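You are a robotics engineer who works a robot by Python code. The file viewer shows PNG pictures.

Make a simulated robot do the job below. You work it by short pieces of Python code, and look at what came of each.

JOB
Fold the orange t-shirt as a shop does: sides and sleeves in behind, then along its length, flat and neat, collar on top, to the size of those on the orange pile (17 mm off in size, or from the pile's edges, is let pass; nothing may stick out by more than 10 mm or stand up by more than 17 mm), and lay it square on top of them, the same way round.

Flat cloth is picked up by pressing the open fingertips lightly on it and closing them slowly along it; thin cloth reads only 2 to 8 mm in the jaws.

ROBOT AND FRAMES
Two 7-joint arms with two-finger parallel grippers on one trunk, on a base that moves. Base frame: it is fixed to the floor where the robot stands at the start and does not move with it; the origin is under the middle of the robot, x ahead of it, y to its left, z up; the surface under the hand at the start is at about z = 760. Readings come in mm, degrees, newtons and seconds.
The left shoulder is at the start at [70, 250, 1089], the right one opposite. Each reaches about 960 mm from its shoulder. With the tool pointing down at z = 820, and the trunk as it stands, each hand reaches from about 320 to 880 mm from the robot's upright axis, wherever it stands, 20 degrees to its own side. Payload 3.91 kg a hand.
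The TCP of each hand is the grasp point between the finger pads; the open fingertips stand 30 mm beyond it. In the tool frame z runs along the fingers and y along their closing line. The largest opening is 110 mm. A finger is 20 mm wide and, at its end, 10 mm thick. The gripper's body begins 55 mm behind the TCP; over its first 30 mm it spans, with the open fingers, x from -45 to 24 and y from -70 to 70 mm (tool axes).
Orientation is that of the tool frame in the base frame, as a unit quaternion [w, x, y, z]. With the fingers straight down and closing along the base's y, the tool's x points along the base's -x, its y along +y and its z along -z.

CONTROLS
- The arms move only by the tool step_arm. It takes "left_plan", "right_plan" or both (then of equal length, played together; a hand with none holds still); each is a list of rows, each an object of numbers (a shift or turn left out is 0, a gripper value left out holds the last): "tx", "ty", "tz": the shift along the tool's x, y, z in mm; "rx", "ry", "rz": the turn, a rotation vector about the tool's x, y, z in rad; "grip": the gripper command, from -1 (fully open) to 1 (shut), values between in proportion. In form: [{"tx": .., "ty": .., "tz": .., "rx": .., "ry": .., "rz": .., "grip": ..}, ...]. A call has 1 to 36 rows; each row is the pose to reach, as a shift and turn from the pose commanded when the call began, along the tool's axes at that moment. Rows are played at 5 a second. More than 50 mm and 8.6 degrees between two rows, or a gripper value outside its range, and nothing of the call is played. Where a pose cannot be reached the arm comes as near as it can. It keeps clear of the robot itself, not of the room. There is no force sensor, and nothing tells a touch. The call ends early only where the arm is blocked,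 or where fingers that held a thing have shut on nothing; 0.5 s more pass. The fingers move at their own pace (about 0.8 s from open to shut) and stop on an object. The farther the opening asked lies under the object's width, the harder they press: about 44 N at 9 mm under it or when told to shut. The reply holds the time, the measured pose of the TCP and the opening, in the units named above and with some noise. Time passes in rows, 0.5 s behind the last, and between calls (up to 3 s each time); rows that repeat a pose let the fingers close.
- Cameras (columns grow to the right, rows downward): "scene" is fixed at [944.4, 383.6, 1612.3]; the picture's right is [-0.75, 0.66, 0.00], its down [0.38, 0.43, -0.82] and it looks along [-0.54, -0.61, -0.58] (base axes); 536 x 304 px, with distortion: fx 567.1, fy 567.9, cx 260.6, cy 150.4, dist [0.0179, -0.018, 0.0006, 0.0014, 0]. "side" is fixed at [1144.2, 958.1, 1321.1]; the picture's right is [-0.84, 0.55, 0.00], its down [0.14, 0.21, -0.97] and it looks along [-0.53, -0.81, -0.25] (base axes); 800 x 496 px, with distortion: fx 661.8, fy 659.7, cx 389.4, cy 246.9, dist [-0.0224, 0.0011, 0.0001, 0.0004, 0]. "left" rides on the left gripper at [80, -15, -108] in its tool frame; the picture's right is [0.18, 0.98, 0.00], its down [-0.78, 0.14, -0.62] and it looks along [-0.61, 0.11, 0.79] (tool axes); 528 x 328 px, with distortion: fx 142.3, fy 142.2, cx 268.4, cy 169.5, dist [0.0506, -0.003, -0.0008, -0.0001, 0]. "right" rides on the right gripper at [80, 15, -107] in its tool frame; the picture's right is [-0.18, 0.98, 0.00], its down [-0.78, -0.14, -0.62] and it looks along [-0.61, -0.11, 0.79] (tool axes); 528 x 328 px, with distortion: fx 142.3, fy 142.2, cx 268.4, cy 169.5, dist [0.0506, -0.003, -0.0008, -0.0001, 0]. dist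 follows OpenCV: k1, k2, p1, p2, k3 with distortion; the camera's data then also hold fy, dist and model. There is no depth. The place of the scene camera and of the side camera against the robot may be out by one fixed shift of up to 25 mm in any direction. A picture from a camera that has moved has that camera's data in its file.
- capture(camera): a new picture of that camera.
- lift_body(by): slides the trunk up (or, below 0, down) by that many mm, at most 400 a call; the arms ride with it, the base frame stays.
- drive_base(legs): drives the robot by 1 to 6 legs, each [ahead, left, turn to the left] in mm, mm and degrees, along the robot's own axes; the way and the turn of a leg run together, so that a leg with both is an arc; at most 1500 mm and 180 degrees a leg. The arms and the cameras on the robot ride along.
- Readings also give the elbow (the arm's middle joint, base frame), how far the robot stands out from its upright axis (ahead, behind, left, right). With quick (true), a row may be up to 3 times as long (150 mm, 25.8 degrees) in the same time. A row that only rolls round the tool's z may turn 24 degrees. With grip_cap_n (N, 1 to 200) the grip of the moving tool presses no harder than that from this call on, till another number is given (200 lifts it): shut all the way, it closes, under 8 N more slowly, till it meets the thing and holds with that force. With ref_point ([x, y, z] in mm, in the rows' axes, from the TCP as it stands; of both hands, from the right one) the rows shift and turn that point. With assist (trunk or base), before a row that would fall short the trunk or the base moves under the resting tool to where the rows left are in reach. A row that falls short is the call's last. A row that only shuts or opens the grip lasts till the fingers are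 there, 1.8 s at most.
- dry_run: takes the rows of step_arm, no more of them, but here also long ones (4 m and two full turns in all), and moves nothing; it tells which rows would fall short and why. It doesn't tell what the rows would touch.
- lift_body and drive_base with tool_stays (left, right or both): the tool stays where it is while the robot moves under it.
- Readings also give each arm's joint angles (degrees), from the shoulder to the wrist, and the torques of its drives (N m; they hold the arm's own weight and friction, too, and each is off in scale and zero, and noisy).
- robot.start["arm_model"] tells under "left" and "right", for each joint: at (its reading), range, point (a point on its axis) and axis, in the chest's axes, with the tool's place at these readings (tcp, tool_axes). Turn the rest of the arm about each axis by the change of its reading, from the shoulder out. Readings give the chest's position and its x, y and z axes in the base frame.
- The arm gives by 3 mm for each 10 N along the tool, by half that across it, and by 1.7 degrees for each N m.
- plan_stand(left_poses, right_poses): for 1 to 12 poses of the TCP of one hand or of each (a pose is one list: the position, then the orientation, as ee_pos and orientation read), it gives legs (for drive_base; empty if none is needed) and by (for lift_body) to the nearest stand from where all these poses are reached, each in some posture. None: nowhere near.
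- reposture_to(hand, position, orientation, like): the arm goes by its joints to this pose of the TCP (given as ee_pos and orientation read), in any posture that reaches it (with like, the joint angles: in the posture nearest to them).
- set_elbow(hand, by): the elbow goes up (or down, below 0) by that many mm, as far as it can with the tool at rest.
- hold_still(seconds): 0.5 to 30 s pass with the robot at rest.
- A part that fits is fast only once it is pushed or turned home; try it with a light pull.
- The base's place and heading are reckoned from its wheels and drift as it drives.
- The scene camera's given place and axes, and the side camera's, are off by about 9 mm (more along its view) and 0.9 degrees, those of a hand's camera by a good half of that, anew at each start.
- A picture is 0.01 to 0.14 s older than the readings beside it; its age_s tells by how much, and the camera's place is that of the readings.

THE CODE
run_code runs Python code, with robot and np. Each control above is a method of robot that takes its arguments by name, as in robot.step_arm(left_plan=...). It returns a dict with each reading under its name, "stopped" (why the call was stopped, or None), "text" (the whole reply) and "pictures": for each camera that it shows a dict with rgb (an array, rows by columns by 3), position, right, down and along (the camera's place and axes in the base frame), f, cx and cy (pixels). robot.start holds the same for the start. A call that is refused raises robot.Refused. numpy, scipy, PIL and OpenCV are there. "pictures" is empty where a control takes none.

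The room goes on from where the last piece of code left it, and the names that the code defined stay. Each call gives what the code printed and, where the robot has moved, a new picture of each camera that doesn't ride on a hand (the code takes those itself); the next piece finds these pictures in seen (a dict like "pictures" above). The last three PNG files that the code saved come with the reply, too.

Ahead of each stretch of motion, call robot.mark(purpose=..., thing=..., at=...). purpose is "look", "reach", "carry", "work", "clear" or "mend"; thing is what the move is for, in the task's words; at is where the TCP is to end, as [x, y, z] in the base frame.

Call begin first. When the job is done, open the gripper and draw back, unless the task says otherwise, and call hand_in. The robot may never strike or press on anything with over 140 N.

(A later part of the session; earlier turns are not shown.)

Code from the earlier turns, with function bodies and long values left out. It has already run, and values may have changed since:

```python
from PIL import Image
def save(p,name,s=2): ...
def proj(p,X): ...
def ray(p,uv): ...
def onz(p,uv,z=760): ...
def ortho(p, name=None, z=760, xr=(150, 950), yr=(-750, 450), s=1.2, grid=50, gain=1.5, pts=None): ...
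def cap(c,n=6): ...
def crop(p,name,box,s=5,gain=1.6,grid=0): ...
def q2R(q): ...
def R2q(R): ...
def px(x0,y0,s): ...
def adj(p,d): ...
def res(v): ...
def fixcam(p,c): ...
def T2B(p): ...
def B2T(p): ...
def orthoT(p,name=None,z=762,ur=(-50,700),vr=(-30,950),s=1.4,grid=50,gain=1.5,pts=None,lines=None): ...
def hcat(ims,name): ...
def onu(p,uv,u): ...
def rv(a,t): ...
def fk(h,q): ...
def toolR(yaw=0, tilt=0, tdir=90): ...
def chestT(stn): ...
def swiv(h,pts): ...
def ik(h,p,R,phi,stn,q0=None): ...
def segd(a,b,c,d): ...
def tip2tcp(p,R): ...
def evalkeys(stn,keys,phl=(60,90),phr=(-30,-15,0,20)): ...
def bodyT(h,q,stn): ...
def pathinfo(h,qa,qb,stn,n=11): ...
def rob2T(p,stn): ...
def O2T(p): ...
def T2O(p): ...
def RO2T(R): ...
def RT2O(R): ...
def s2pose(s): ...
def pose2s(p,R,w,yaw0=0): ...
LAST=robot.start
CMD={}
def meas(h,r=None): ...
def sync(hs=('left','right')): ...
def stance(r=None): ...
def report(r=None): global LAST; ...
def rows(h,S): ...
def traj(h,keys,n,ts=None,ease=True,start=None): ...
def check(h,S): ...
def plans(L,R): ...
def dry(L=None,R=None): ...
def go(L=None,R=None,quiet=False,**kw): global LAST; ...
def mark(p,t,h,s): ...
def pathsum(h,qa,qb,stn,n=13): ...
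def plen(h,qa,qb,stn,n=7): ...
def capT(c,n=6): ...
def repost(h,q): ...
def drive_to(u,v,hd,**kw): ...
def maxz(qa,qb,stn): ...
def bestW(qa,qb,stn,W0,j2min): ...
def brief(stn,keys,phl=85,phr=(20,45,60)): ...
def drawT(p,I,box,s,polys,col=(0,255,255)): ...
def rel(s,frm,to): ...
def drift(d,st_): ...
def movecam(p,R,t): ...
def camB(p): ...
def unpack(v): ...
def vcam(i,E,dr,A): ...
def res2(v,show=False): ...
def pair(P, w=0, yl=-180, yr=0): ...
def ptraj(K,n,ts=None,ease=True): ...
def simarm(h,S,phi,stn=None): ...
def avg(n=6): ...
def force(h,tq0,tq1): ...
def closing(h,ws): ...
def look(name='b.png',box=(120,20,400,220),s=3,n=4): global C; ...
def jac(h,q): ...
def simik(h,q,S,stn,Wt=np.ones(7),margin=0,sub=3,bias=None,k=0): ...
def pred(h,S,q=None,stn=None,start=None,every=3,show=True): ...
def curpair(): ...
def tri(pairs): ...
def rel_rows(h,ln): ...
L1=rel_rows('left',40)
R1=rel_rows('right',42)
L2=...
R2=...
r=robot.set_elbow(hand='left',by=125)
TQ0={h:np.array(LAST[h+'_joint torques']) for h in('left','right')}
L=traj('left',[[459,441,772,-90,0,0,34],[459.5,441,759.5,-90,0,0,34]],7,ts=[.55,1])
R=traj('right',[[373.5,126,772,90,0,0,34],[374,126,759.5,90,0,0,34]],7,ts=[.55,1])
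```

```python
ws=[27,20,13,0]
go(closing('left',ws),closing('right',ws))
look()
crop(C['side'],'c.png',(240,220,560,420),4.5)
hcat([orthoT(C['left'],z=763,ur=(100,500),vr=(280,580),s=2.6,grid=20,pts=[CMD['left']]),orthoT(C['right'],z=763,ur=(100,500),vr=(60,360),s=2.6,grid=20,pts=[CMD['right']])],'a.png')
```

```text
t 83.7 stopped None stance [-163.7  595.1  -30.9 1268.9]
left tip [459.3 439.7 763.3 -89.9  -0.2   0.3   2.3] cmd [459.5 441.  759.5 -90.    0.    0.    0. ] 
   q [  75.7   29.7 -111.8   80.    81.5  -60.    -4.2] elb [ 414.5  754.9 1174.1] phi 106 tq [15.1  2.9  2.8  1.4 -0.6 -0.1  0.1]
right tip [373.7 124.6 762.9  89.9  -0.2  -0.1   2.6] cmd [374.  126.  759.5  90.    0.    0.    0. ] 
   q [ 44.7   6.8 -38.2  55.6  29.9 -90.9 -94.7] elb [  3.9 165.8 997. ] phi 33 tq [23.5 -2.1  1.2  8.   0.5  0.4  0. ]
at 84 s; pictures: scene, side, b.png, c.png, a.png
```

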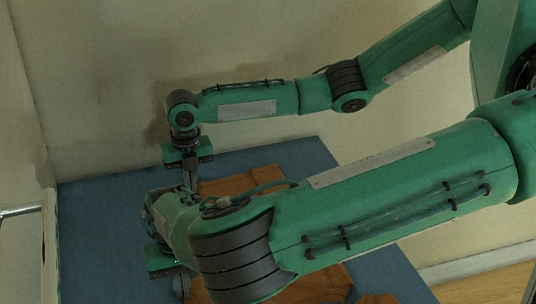

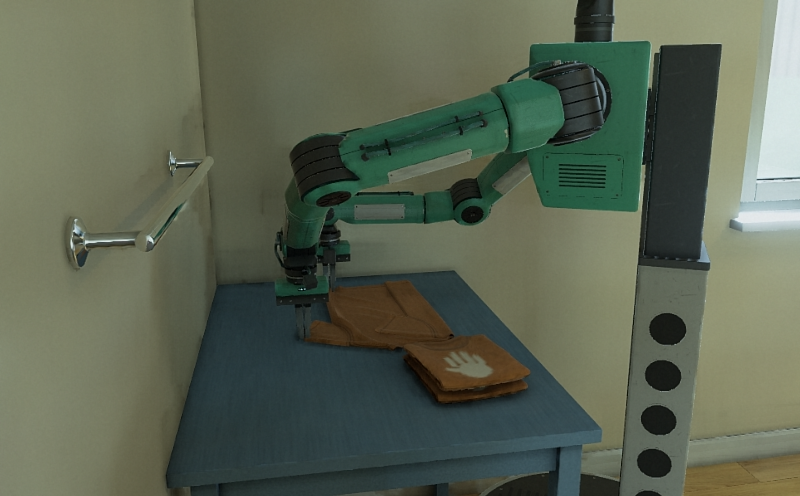

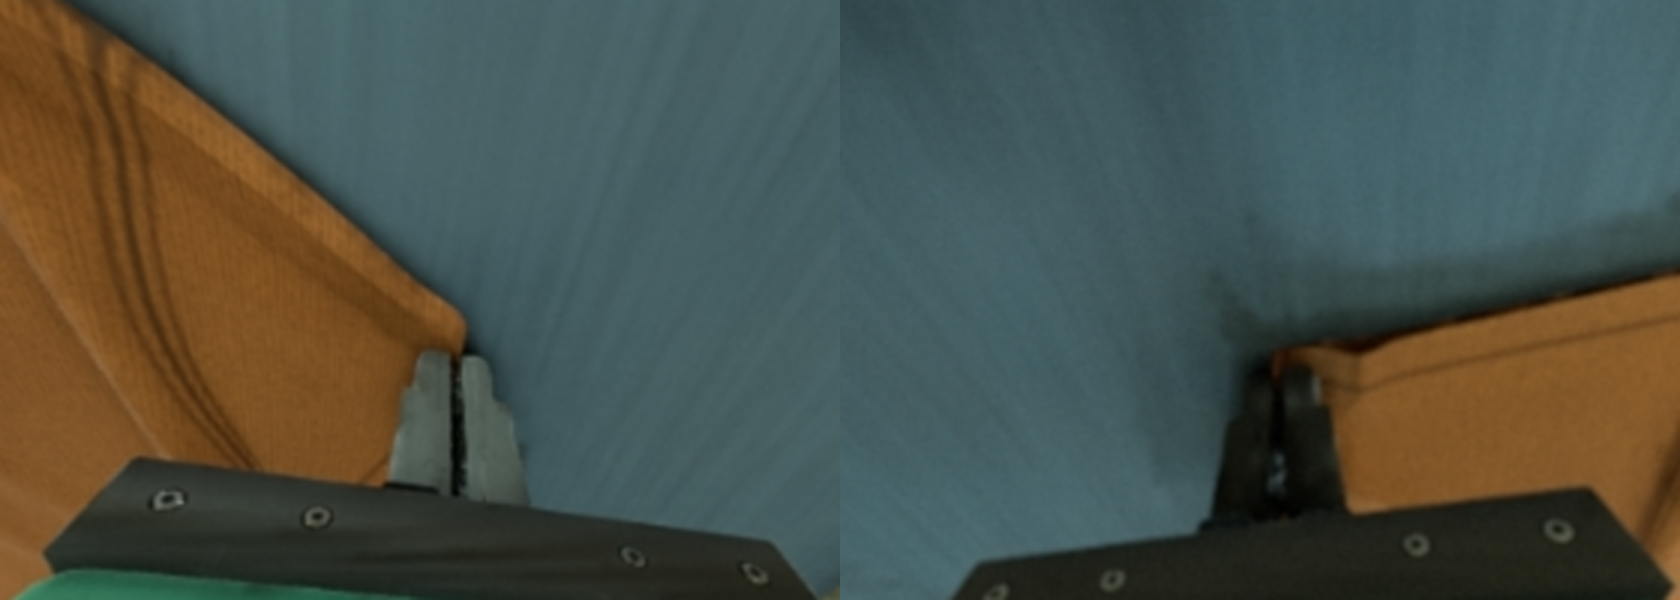

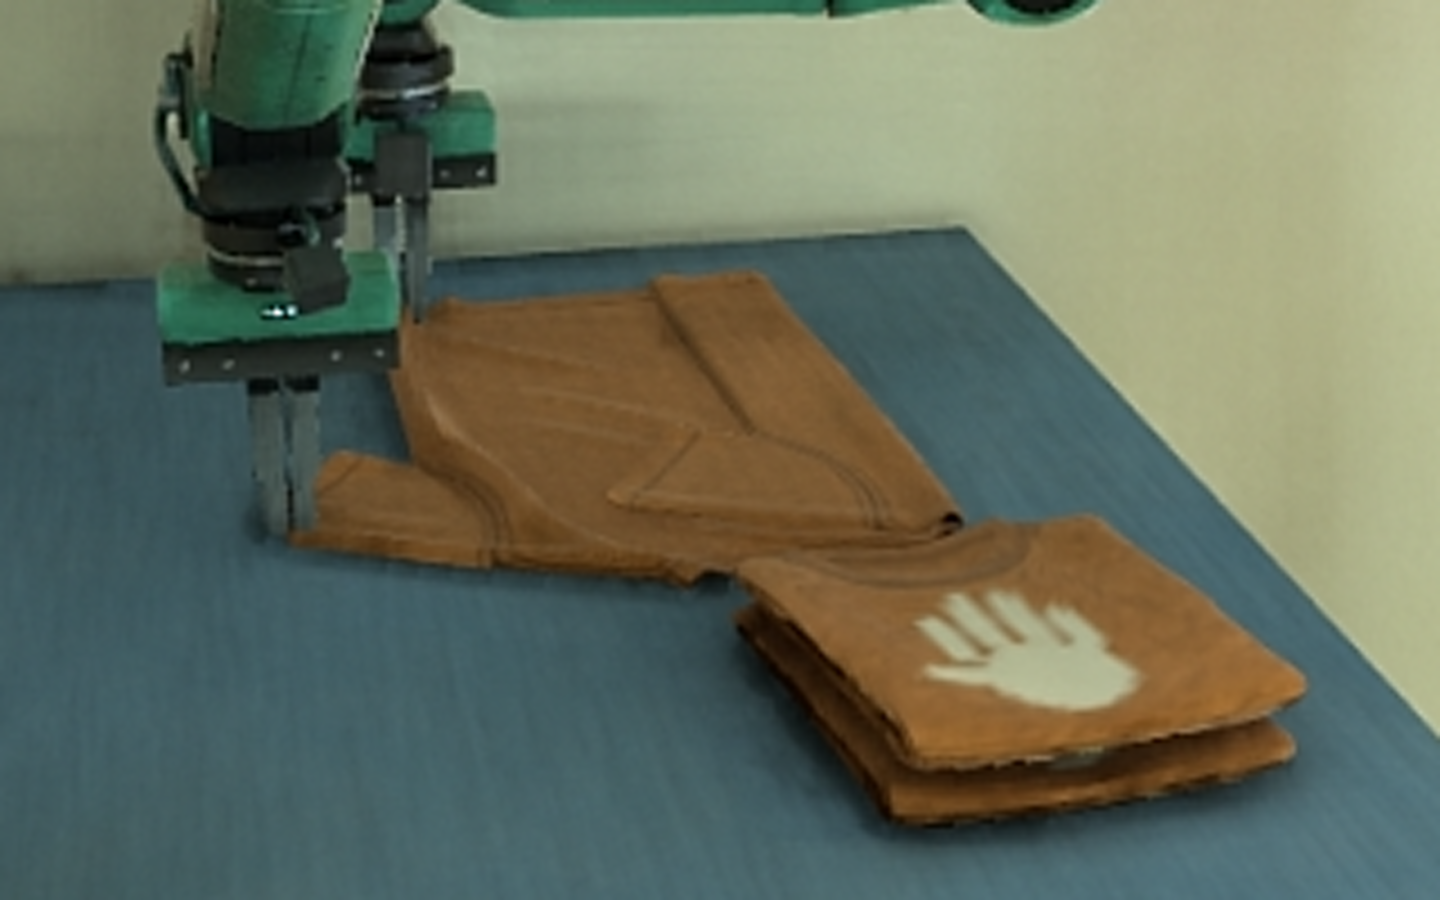

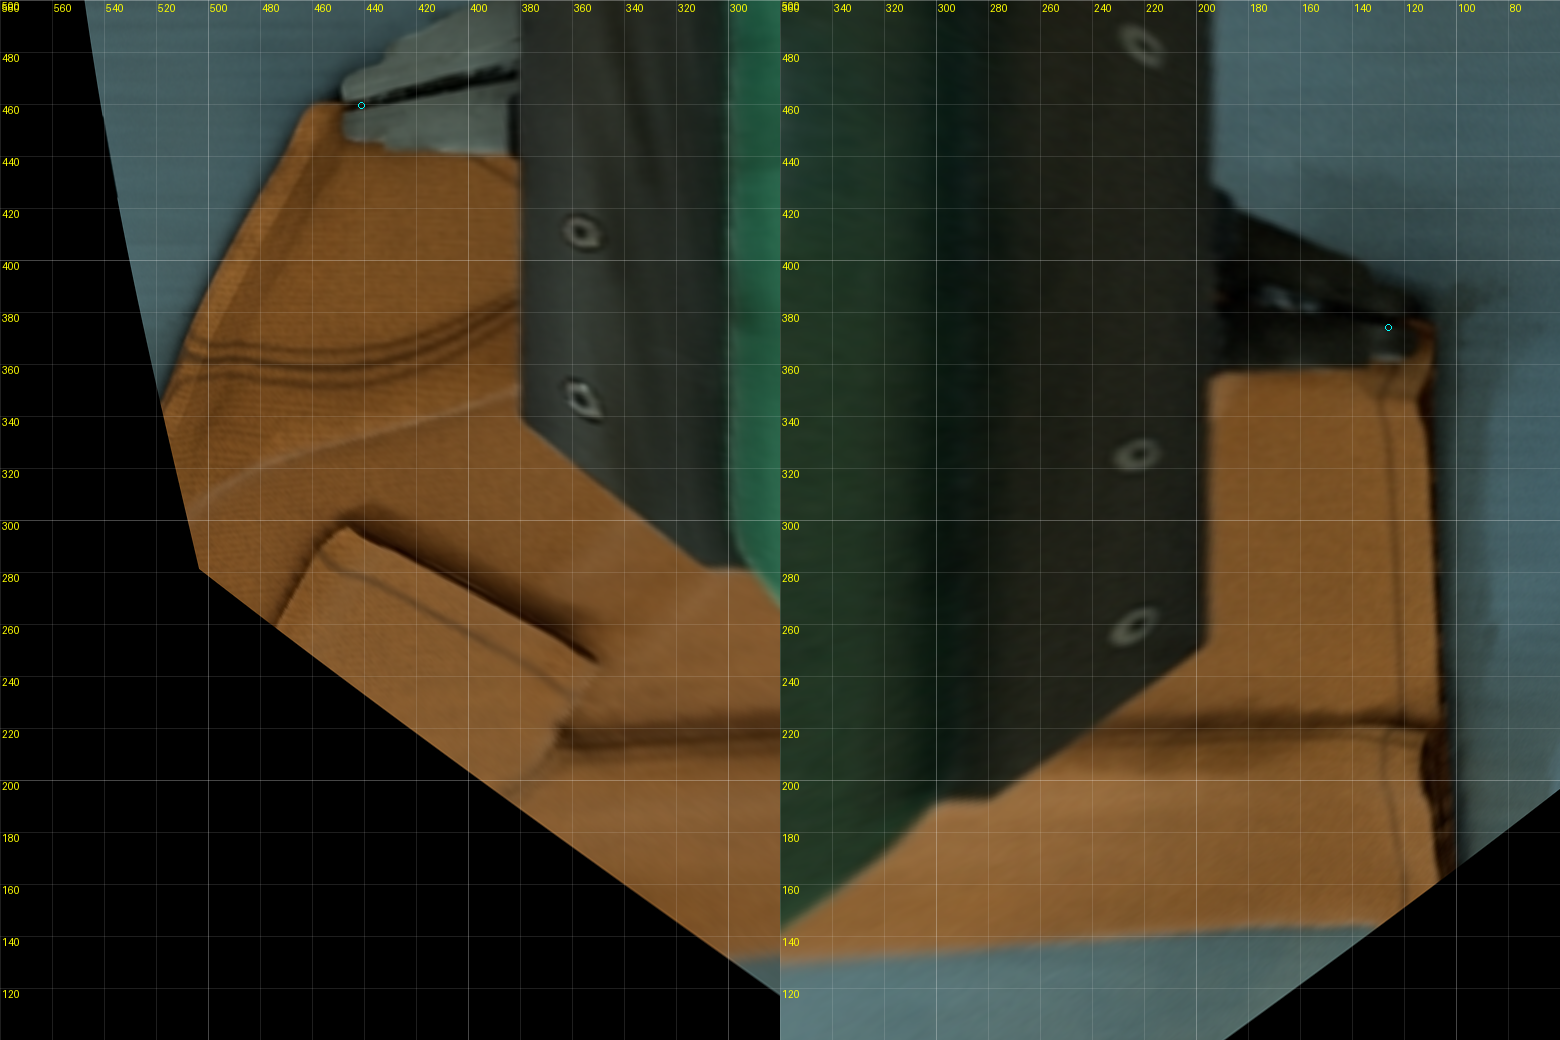

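```python
KL=[[438,441,826,-90,5,0,0],[390,440,882,-90,13,0,0],[322,439,906,-90,22,0,0],[258,438,883,-90,31,0,0],[213,437,836,-90,38,0,0],[194,436,790,-90,41,0,0]]
KR=[[367,125,786,90,6,0,0],[350,124,805,90,15,0,0],[329,123,814,90,25,0,0],[312,122,807,90,34,0,0],[301,121.5,792,90,41,0,0],[296,121,778,90,45,0,0]]
L=traj('left',KL,24); R=traj('right',KR,24)
pred('right',R,show=False); pred('left',L,show=False); dry(L,R)
mark('work','orange t-shirt: fold the second side and sleeve in','left',L[-1])
go(L,R)
look(box=(60,0,470,260),s=2)
crop(C['side'],'c.png',(240,220,560,420),4.5)
hcat([orthoT(C['left'],z=768,ur=(100,420),vr=(280,580),s=2.6,grid=20,pts=[CMD['left']]),orthoT(C['right'],z=768,ur=(100,420),vr=(60,360),s=2.6,grid=20,pts=[CMD['right']])],'a.png')
```

```text
right min elbow v 138 min hand v 23 limit margins [ 78.  30. 109.  47. 132.  24.  75.] end phi 35
left min elbow v 572 min hand v 368 limit margins [ 80.  24.  18.  22.  83.  12. 102.] end phi 99
[(np.float64(25.2), np.float64(2.9)), (np.float64(8.9), np.float64(3.2))] every row is in reach
t 89.5 stopped None stance [-163.7  595.1  -30.9 1268.1]
left tip [193.3 434.8 789.4 -90.1  40.9   0.3   2.3] cmd [194. 436. 790. -90.  41.   0.   0.] 
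   q [  71.3    1.1 -129.3  112.8   39.3 -102.6   69.4] elb [ 345.   575.6 1128. ] phi 98 tq [13.9 -2.7  4.8  5.3 -0.4 -0.8  0.1]
right tip [294.7 119.  777.   89.8  44.7  -0.1   2.3] cmd [296. 121. 778.  90.  45.   0.   0.] 
   q [ 11.5  23.9 -24.6  96.5  31.1 -52.1 -96.6] elb [-229.6  165.2  910. ] phi 34 tq [15.7  4.1  3.  12.1  0.4  0.9  0. ]
at 90 s; pictures: scene, side, b.png, c.png, a.png
```

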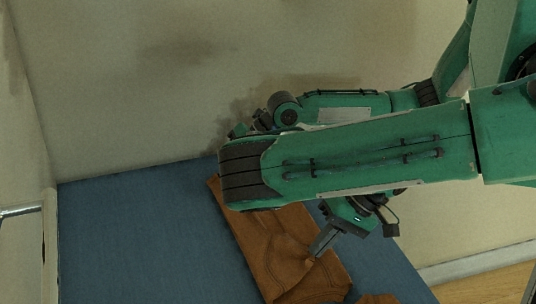

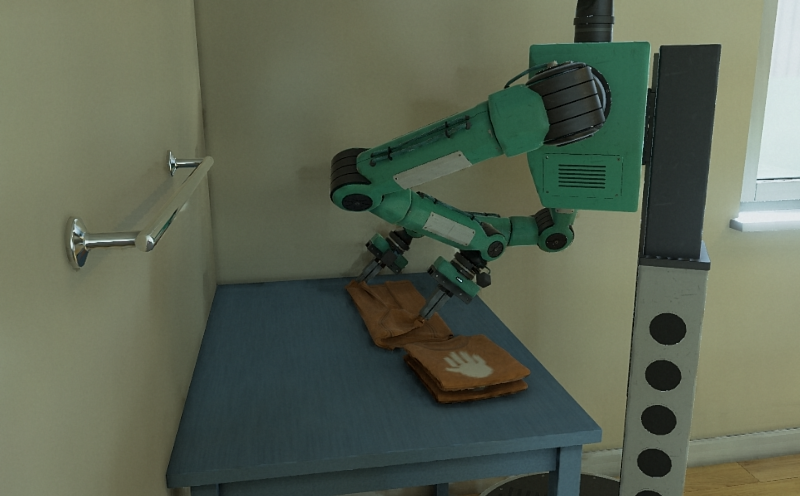

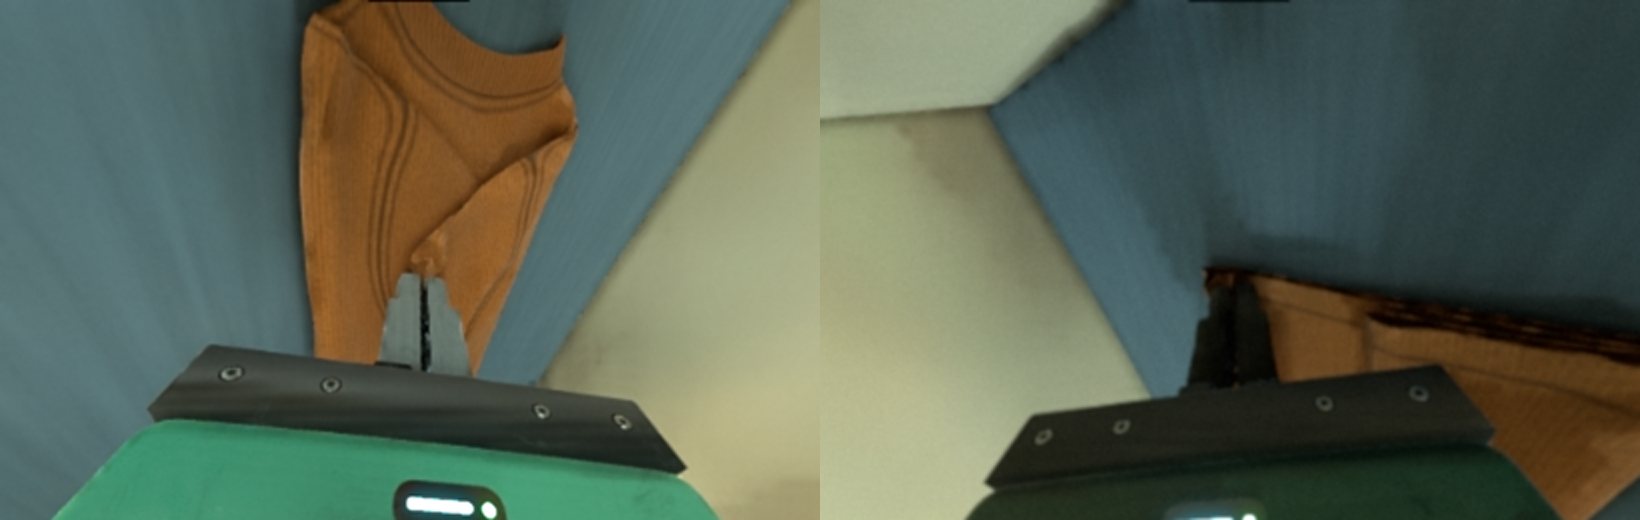

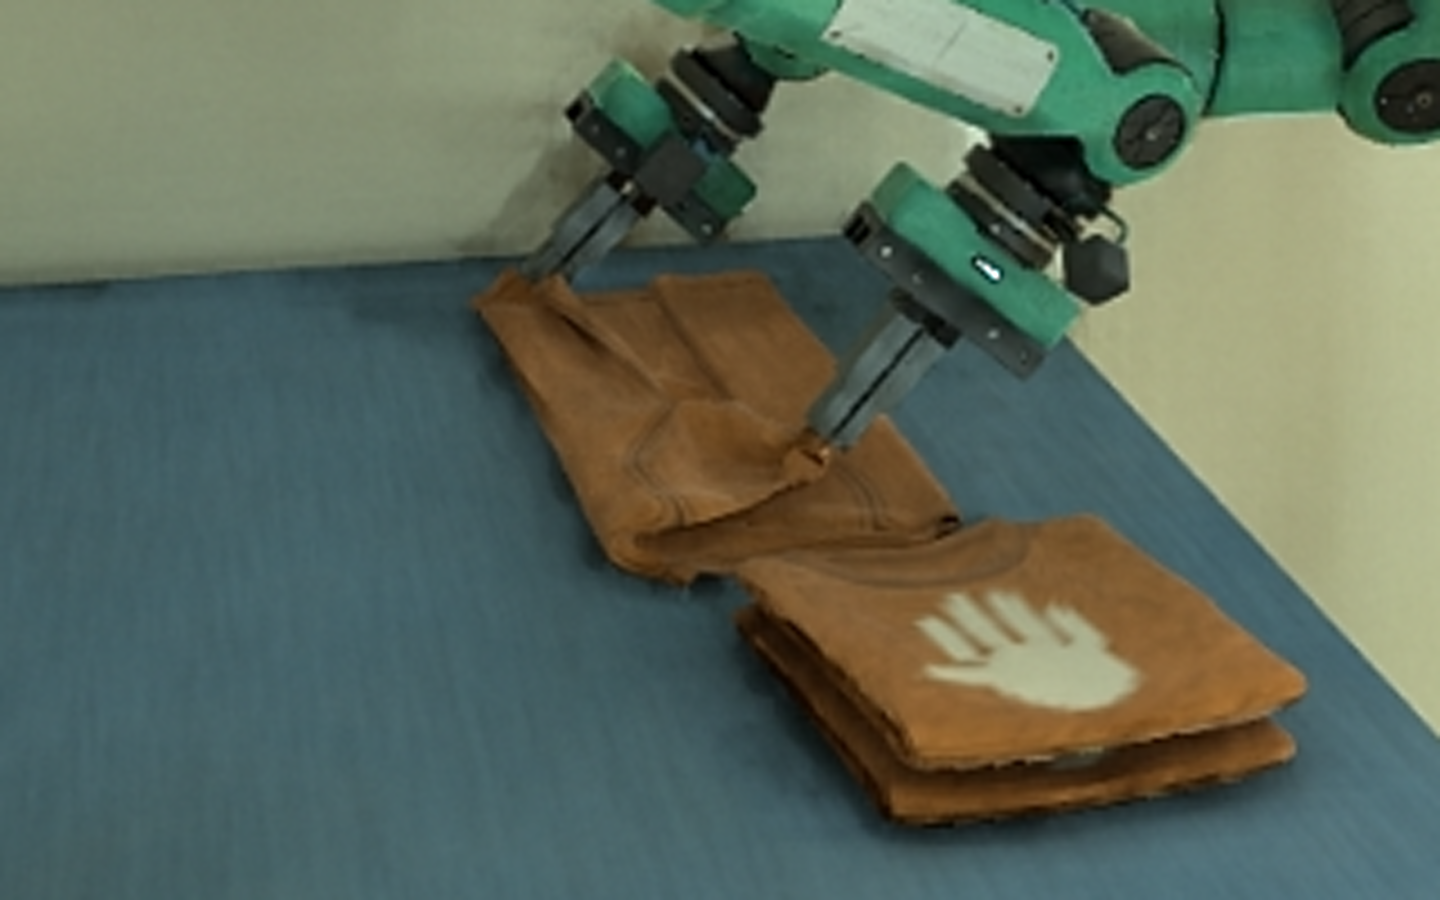

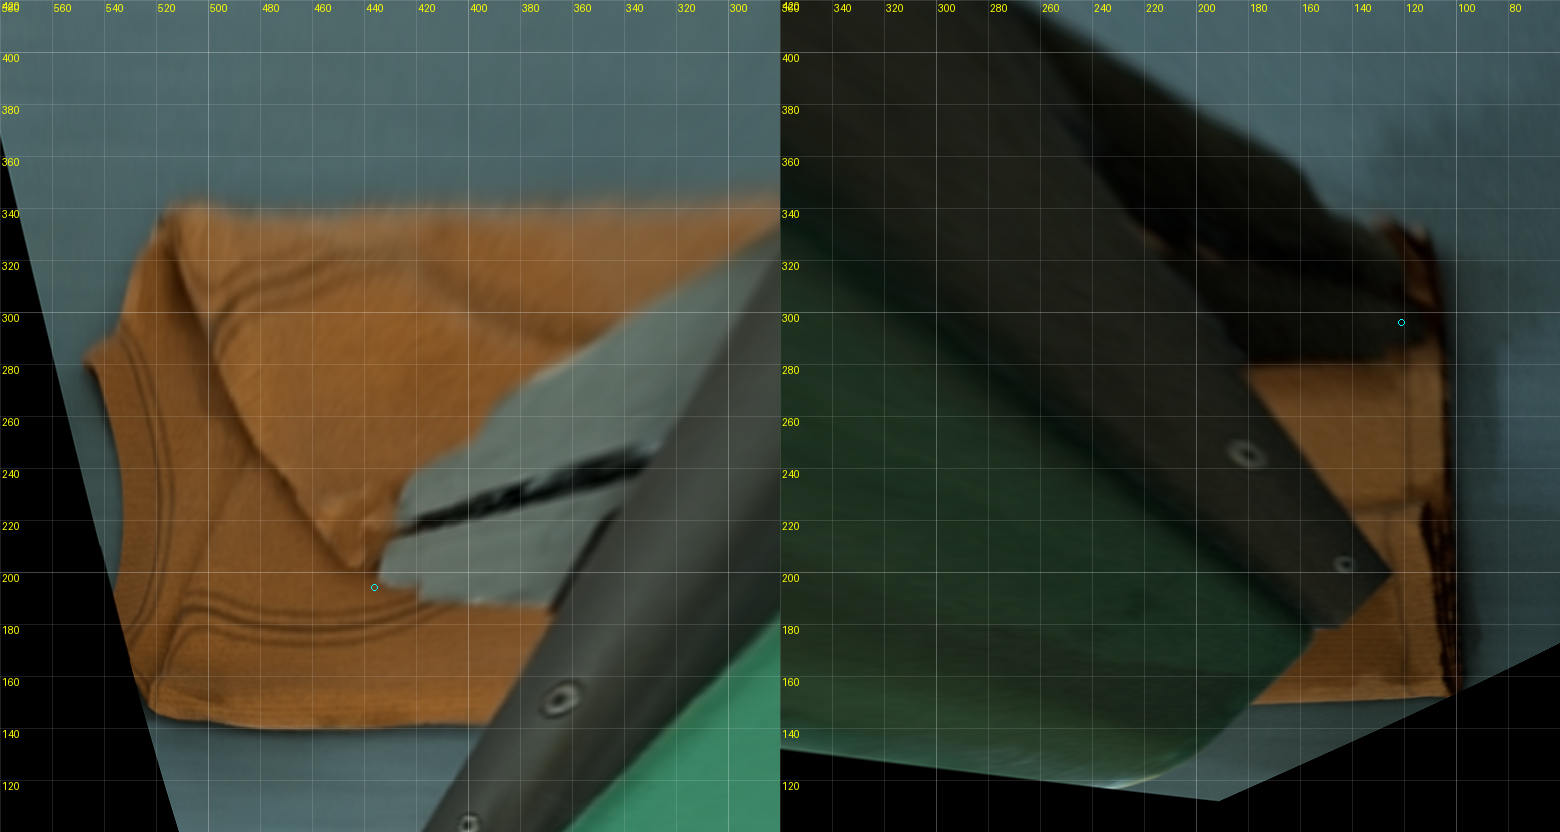

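```python
i1=orthoT(C['side'],z=768,ur=(100,380),vr=(50,600),s=2.6,grid=20); i2=orthoT(C['scene'],z=768,ur=(100,380),vr=(50,600),s=2.6,grid=20)
def vcat(ims,name):
    W=max(i.width for i in ims);H=sum(i.height for i in ims);I=Image.new('RGB',(W,H));y=0
    for i in ims: I.paste(i,(0,y));y+=i.height
    I.save(name)
vcat([i1,i2],'a.png')
crop(C['side'],'c.png',(335,255,465,360),11)
```

```text
at 90 s; pictures: a.png, c.png
```

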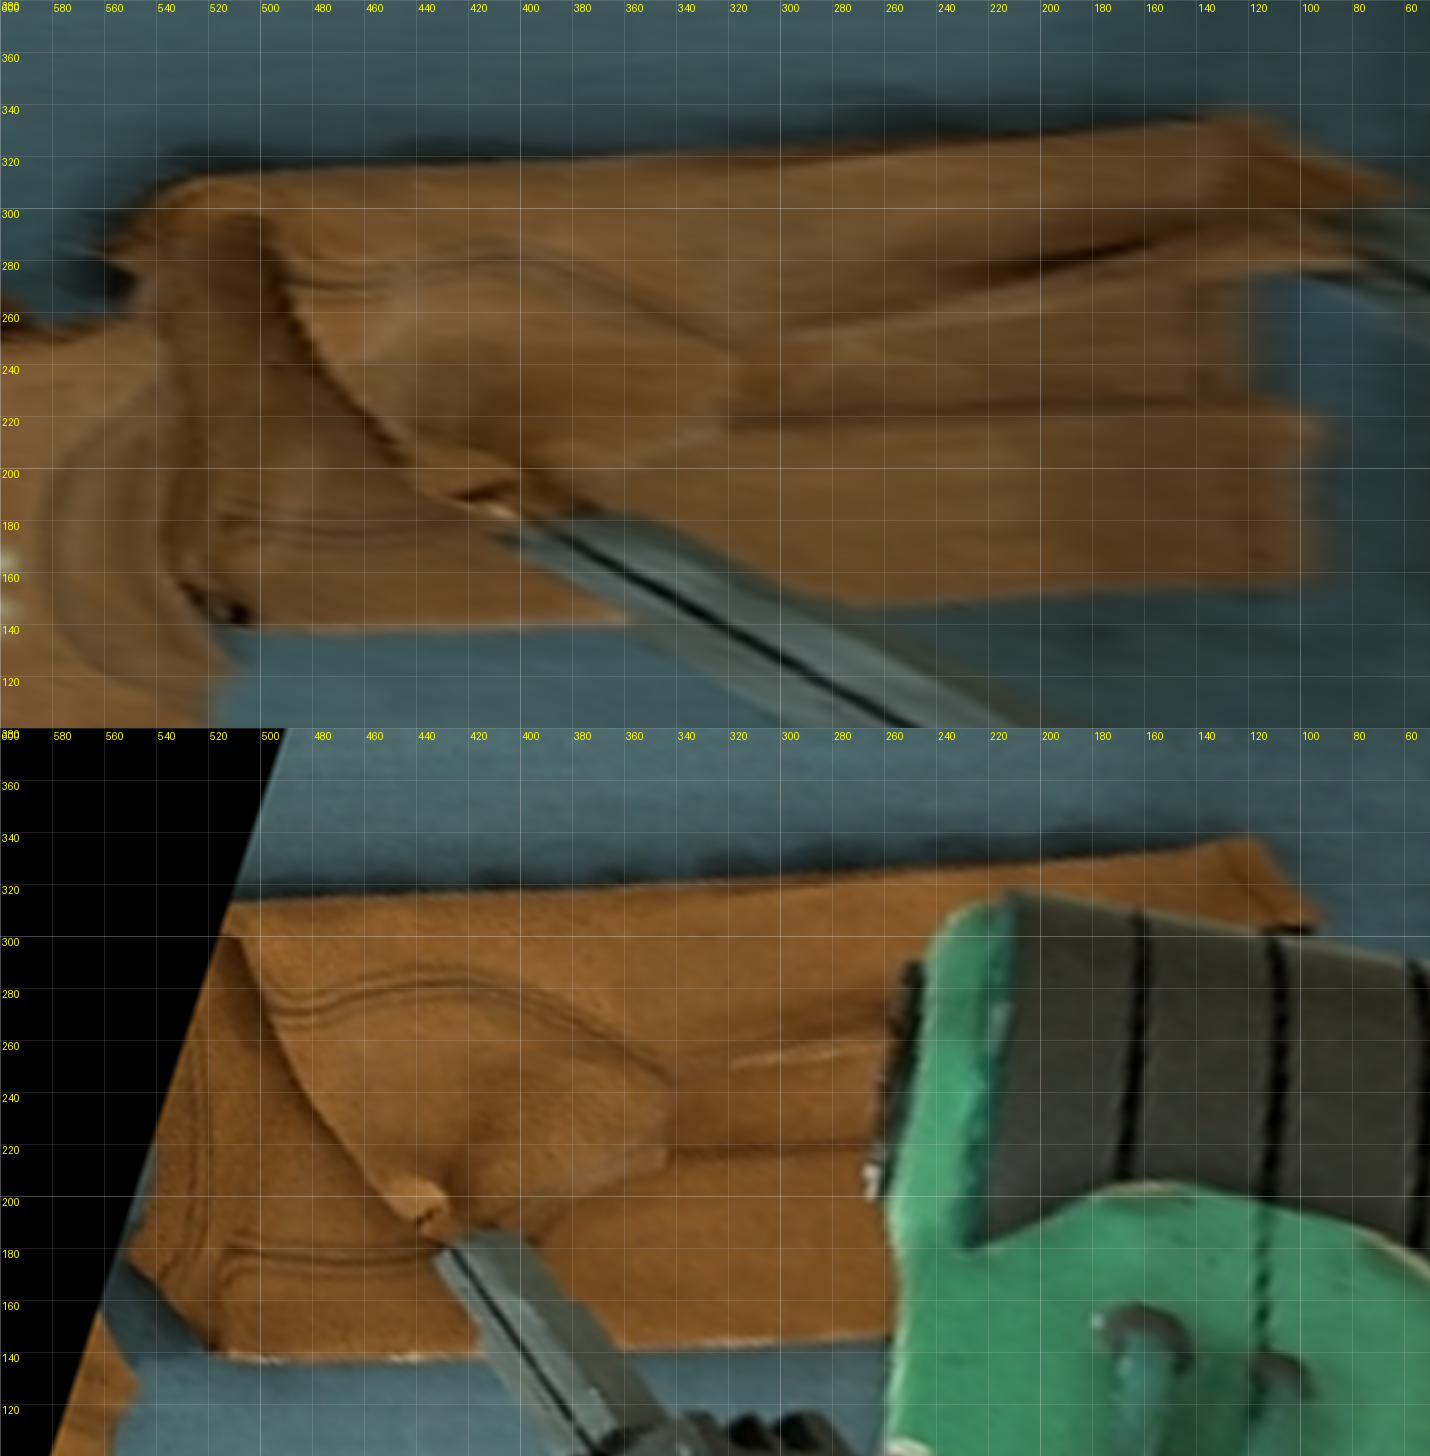

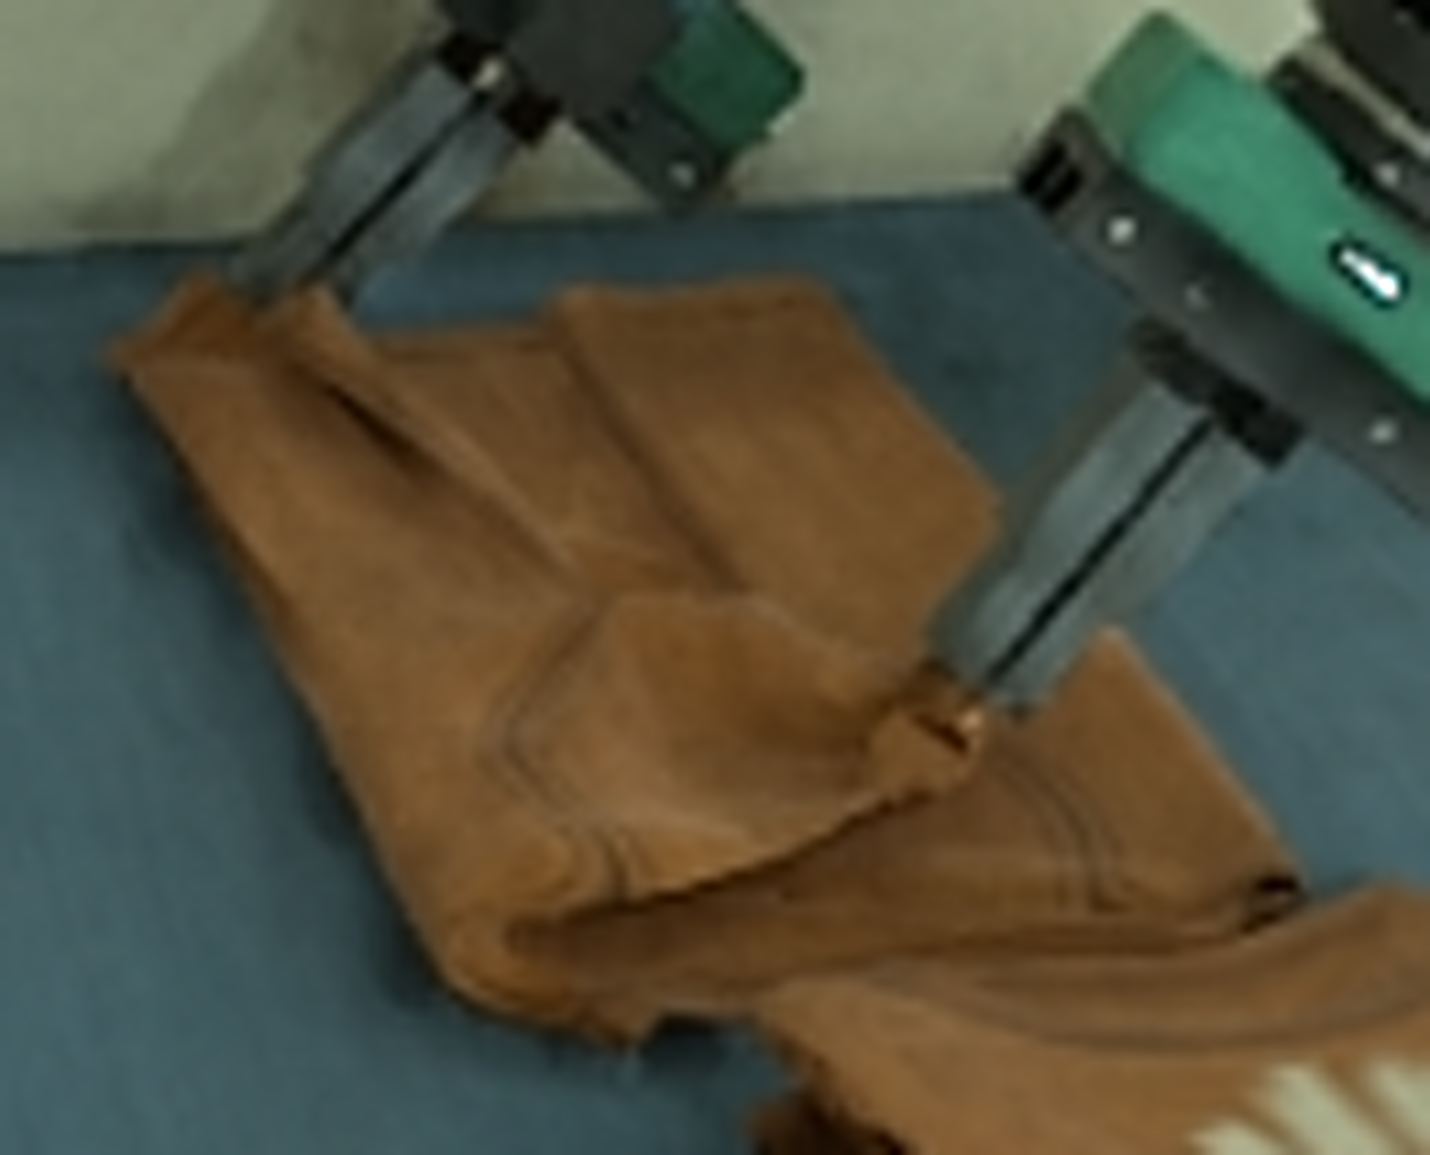

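```python
kL=[190,436,788,-90,42,0,0]; kR=[286,121,777,90,45,0,0]
L1=np.r_[traj('left',[kL],3),traj('left',[[188,436,790,-90,42,0,16],[170,436,791,-90,42,0,20],[150,435,803,-90,38,0,26]],7,ts=[.35,.7,1],start=kL,ease=False)]
R1=np.r_[traj('right',[kR],3),traj('right',[[284,121,779,90,45,0,16],[264,121,780,90,45,0,20],[243,121,795,90,42,0,26]],7,ts=[.35,.7,1],start=kR,ease=False)]
L2=traj('left',[[170,420,845,-98,24,0,36],[270,380,870,-130,8,0,36],[315,310,870,-165,0,0,36]],15,ts=[.25,.62,1],start=L1[-1])
R2=traj('right',[[225,121,828,80,32,0,36],[195,121,845,40,12,0,36],[175,121,835,5,0,0,36]],15,ts=[.25,.62,1],start=R1[-1])
L=np.r_[L1,L2];R=np.r_[R1,R2]
pred('right',R); pred('left',L,show=False); dry(L,R)
```

```text
r 0 [293. 121. 778.  90.  45.   0.] [ 11.  24. -25.  97.  32. -52. -97.] phi 35 elb [-234.  163.  912.] gv 23
r 3 [286. 121. 778.  90.  45.   0.] [ 10.  25. -24.  98.  32. -52. -97.] phi 35 elb [-241.  162.  913.] gv 23
r 6 [273. 121. 780.  90.  45.   0.] [  9.  26. -24. 100.  32. -52. -97.] phi 36 elb [-254.  161.  914.] gv 23
r 9 [243. 121. 795.  90.  42.   0.] [  7.  29. -22. 105.  33. -57. -94.] phi 39 elb [-275.  152.  921.] gv 23
r 12 [233. 121. 817.  85.  36.   0.] [  9.  29. -21. 109.  33. -68. -88.] phi 38 elb [-264.  145.  923.] gv 21
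r 15 [215. 121. 836.  69.  25.   0.] [ 13.  26. -19. 110.  32. -86. -72.] phi 33 elb [-233.  149.  920.] gv 19
r 18 [195. 121. 845.  39.  12.   0.] [  16.   19.  -16.  108.   27. -106.  -47.] phi 24 elb [-186.  174.  910.] gv 35
r 21 [182. 121. 842.  18.   4.   0.] [  17.   14.  -13.  106.   20. -115.  -30.] phi 19 elb [-161.  196.  904.] gv 44
r 24 [175. 121. 835.   5.   0.   0.] [  17.   11.  -11.  104.   16. -119.  -20.] phi 15 elb [-150.  212.  900.] gv 46
right min elbow v 144 min hand v 19 limit margins [ 73.  34. 122.  34. 131.  -4.  75.] end phi 15
left min elbow v 560 min hand v 229 limit margins [ 83.  21.  17.  24.  78.   9. 100.] end phi 105
[(np.float64(31.6), np.float64(9.2)), (np.float64(14.2), np.float64(11.6))] every row is in reach
at 90 s; pictures: scene, side
```

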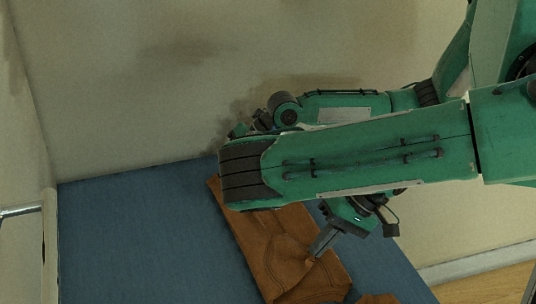

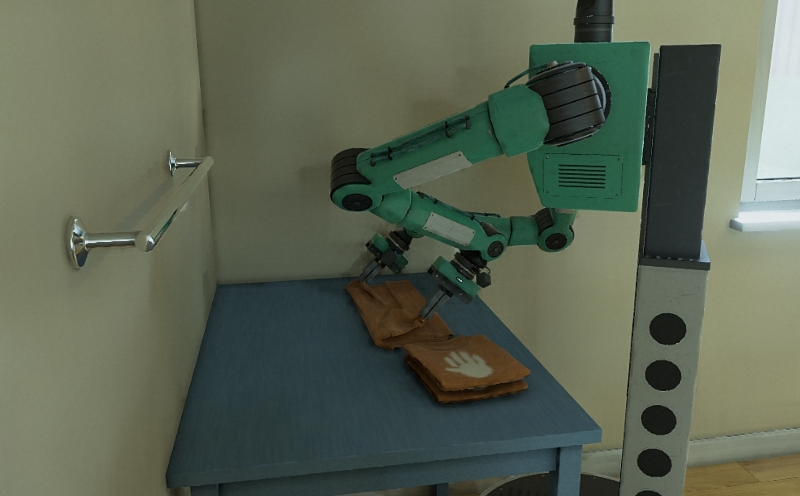

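```python
L=np.r_[L1,traj('left',[[160,425,840,-95,30,0,34]],4,start=L1[-1],ease=False)];R=np.r_[R1,traj('right',[[225,123,825,82,34,0,34]],4,start=R1[-1],ease=False)]
pred('right',R,show=False); dry(L,R)
mark('clear','orange t-shirt, second side fold','left',L[-1])
go(L,R)
look(box=(60,0,470,260),s=2)
crop(C['side'],'c.png',(335,255,465,360),11)
i1=orthoT(C['side'],z=768,ur=(100,380),vr=(50,600),s=2.6,grid=20); i2=orthoT(C['scene'],z=768,ur=(100,380),vr=(50,600),s=2.6,grid=20); vcat([i1,i2],'a.png')
```

```text
right min elbow v 146 min hand v 22 limit margins [ 73.  47. 122.  34. 131.  42.  75.] end phi 37
[(np.float64(12.4), np.float64(2.6)), (np.float64(14.2), np.float64(2.8))] every row is in reach
t 92.8 stopped None stance [-163.7  595.1  -30.9 1268.2]
left tip [159.4 423.7 839.1 -95.   30.1   0.2  34.2] cmd [160. 425. 840. -95.  30.   0.  34.] 
   q [  75.1    3.  -120.6  119.6   48.4  -99.7   62.2] elb [ 358.9  581.3 1154.8] phi 95 tq [13.  -3.6  4.4  4.5 -0.6 -0.6  0.1]
right tip [223.9 121.2 823.9  82.1  34.1   0.1  33.9] cmd [225. 123. 825.  82.  34.   0.  34.] 
   q [  8.7  28.4 -20.4 110.4  32.5 -72.2 -84.8] elb [-260.8  149.   920.1] phi 36 tq [14.8  6.3  2.9 10.7  0.5  0.8 -0. ]
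at 93 s; pictures: scene, side, b.png, c.png, a.png
```

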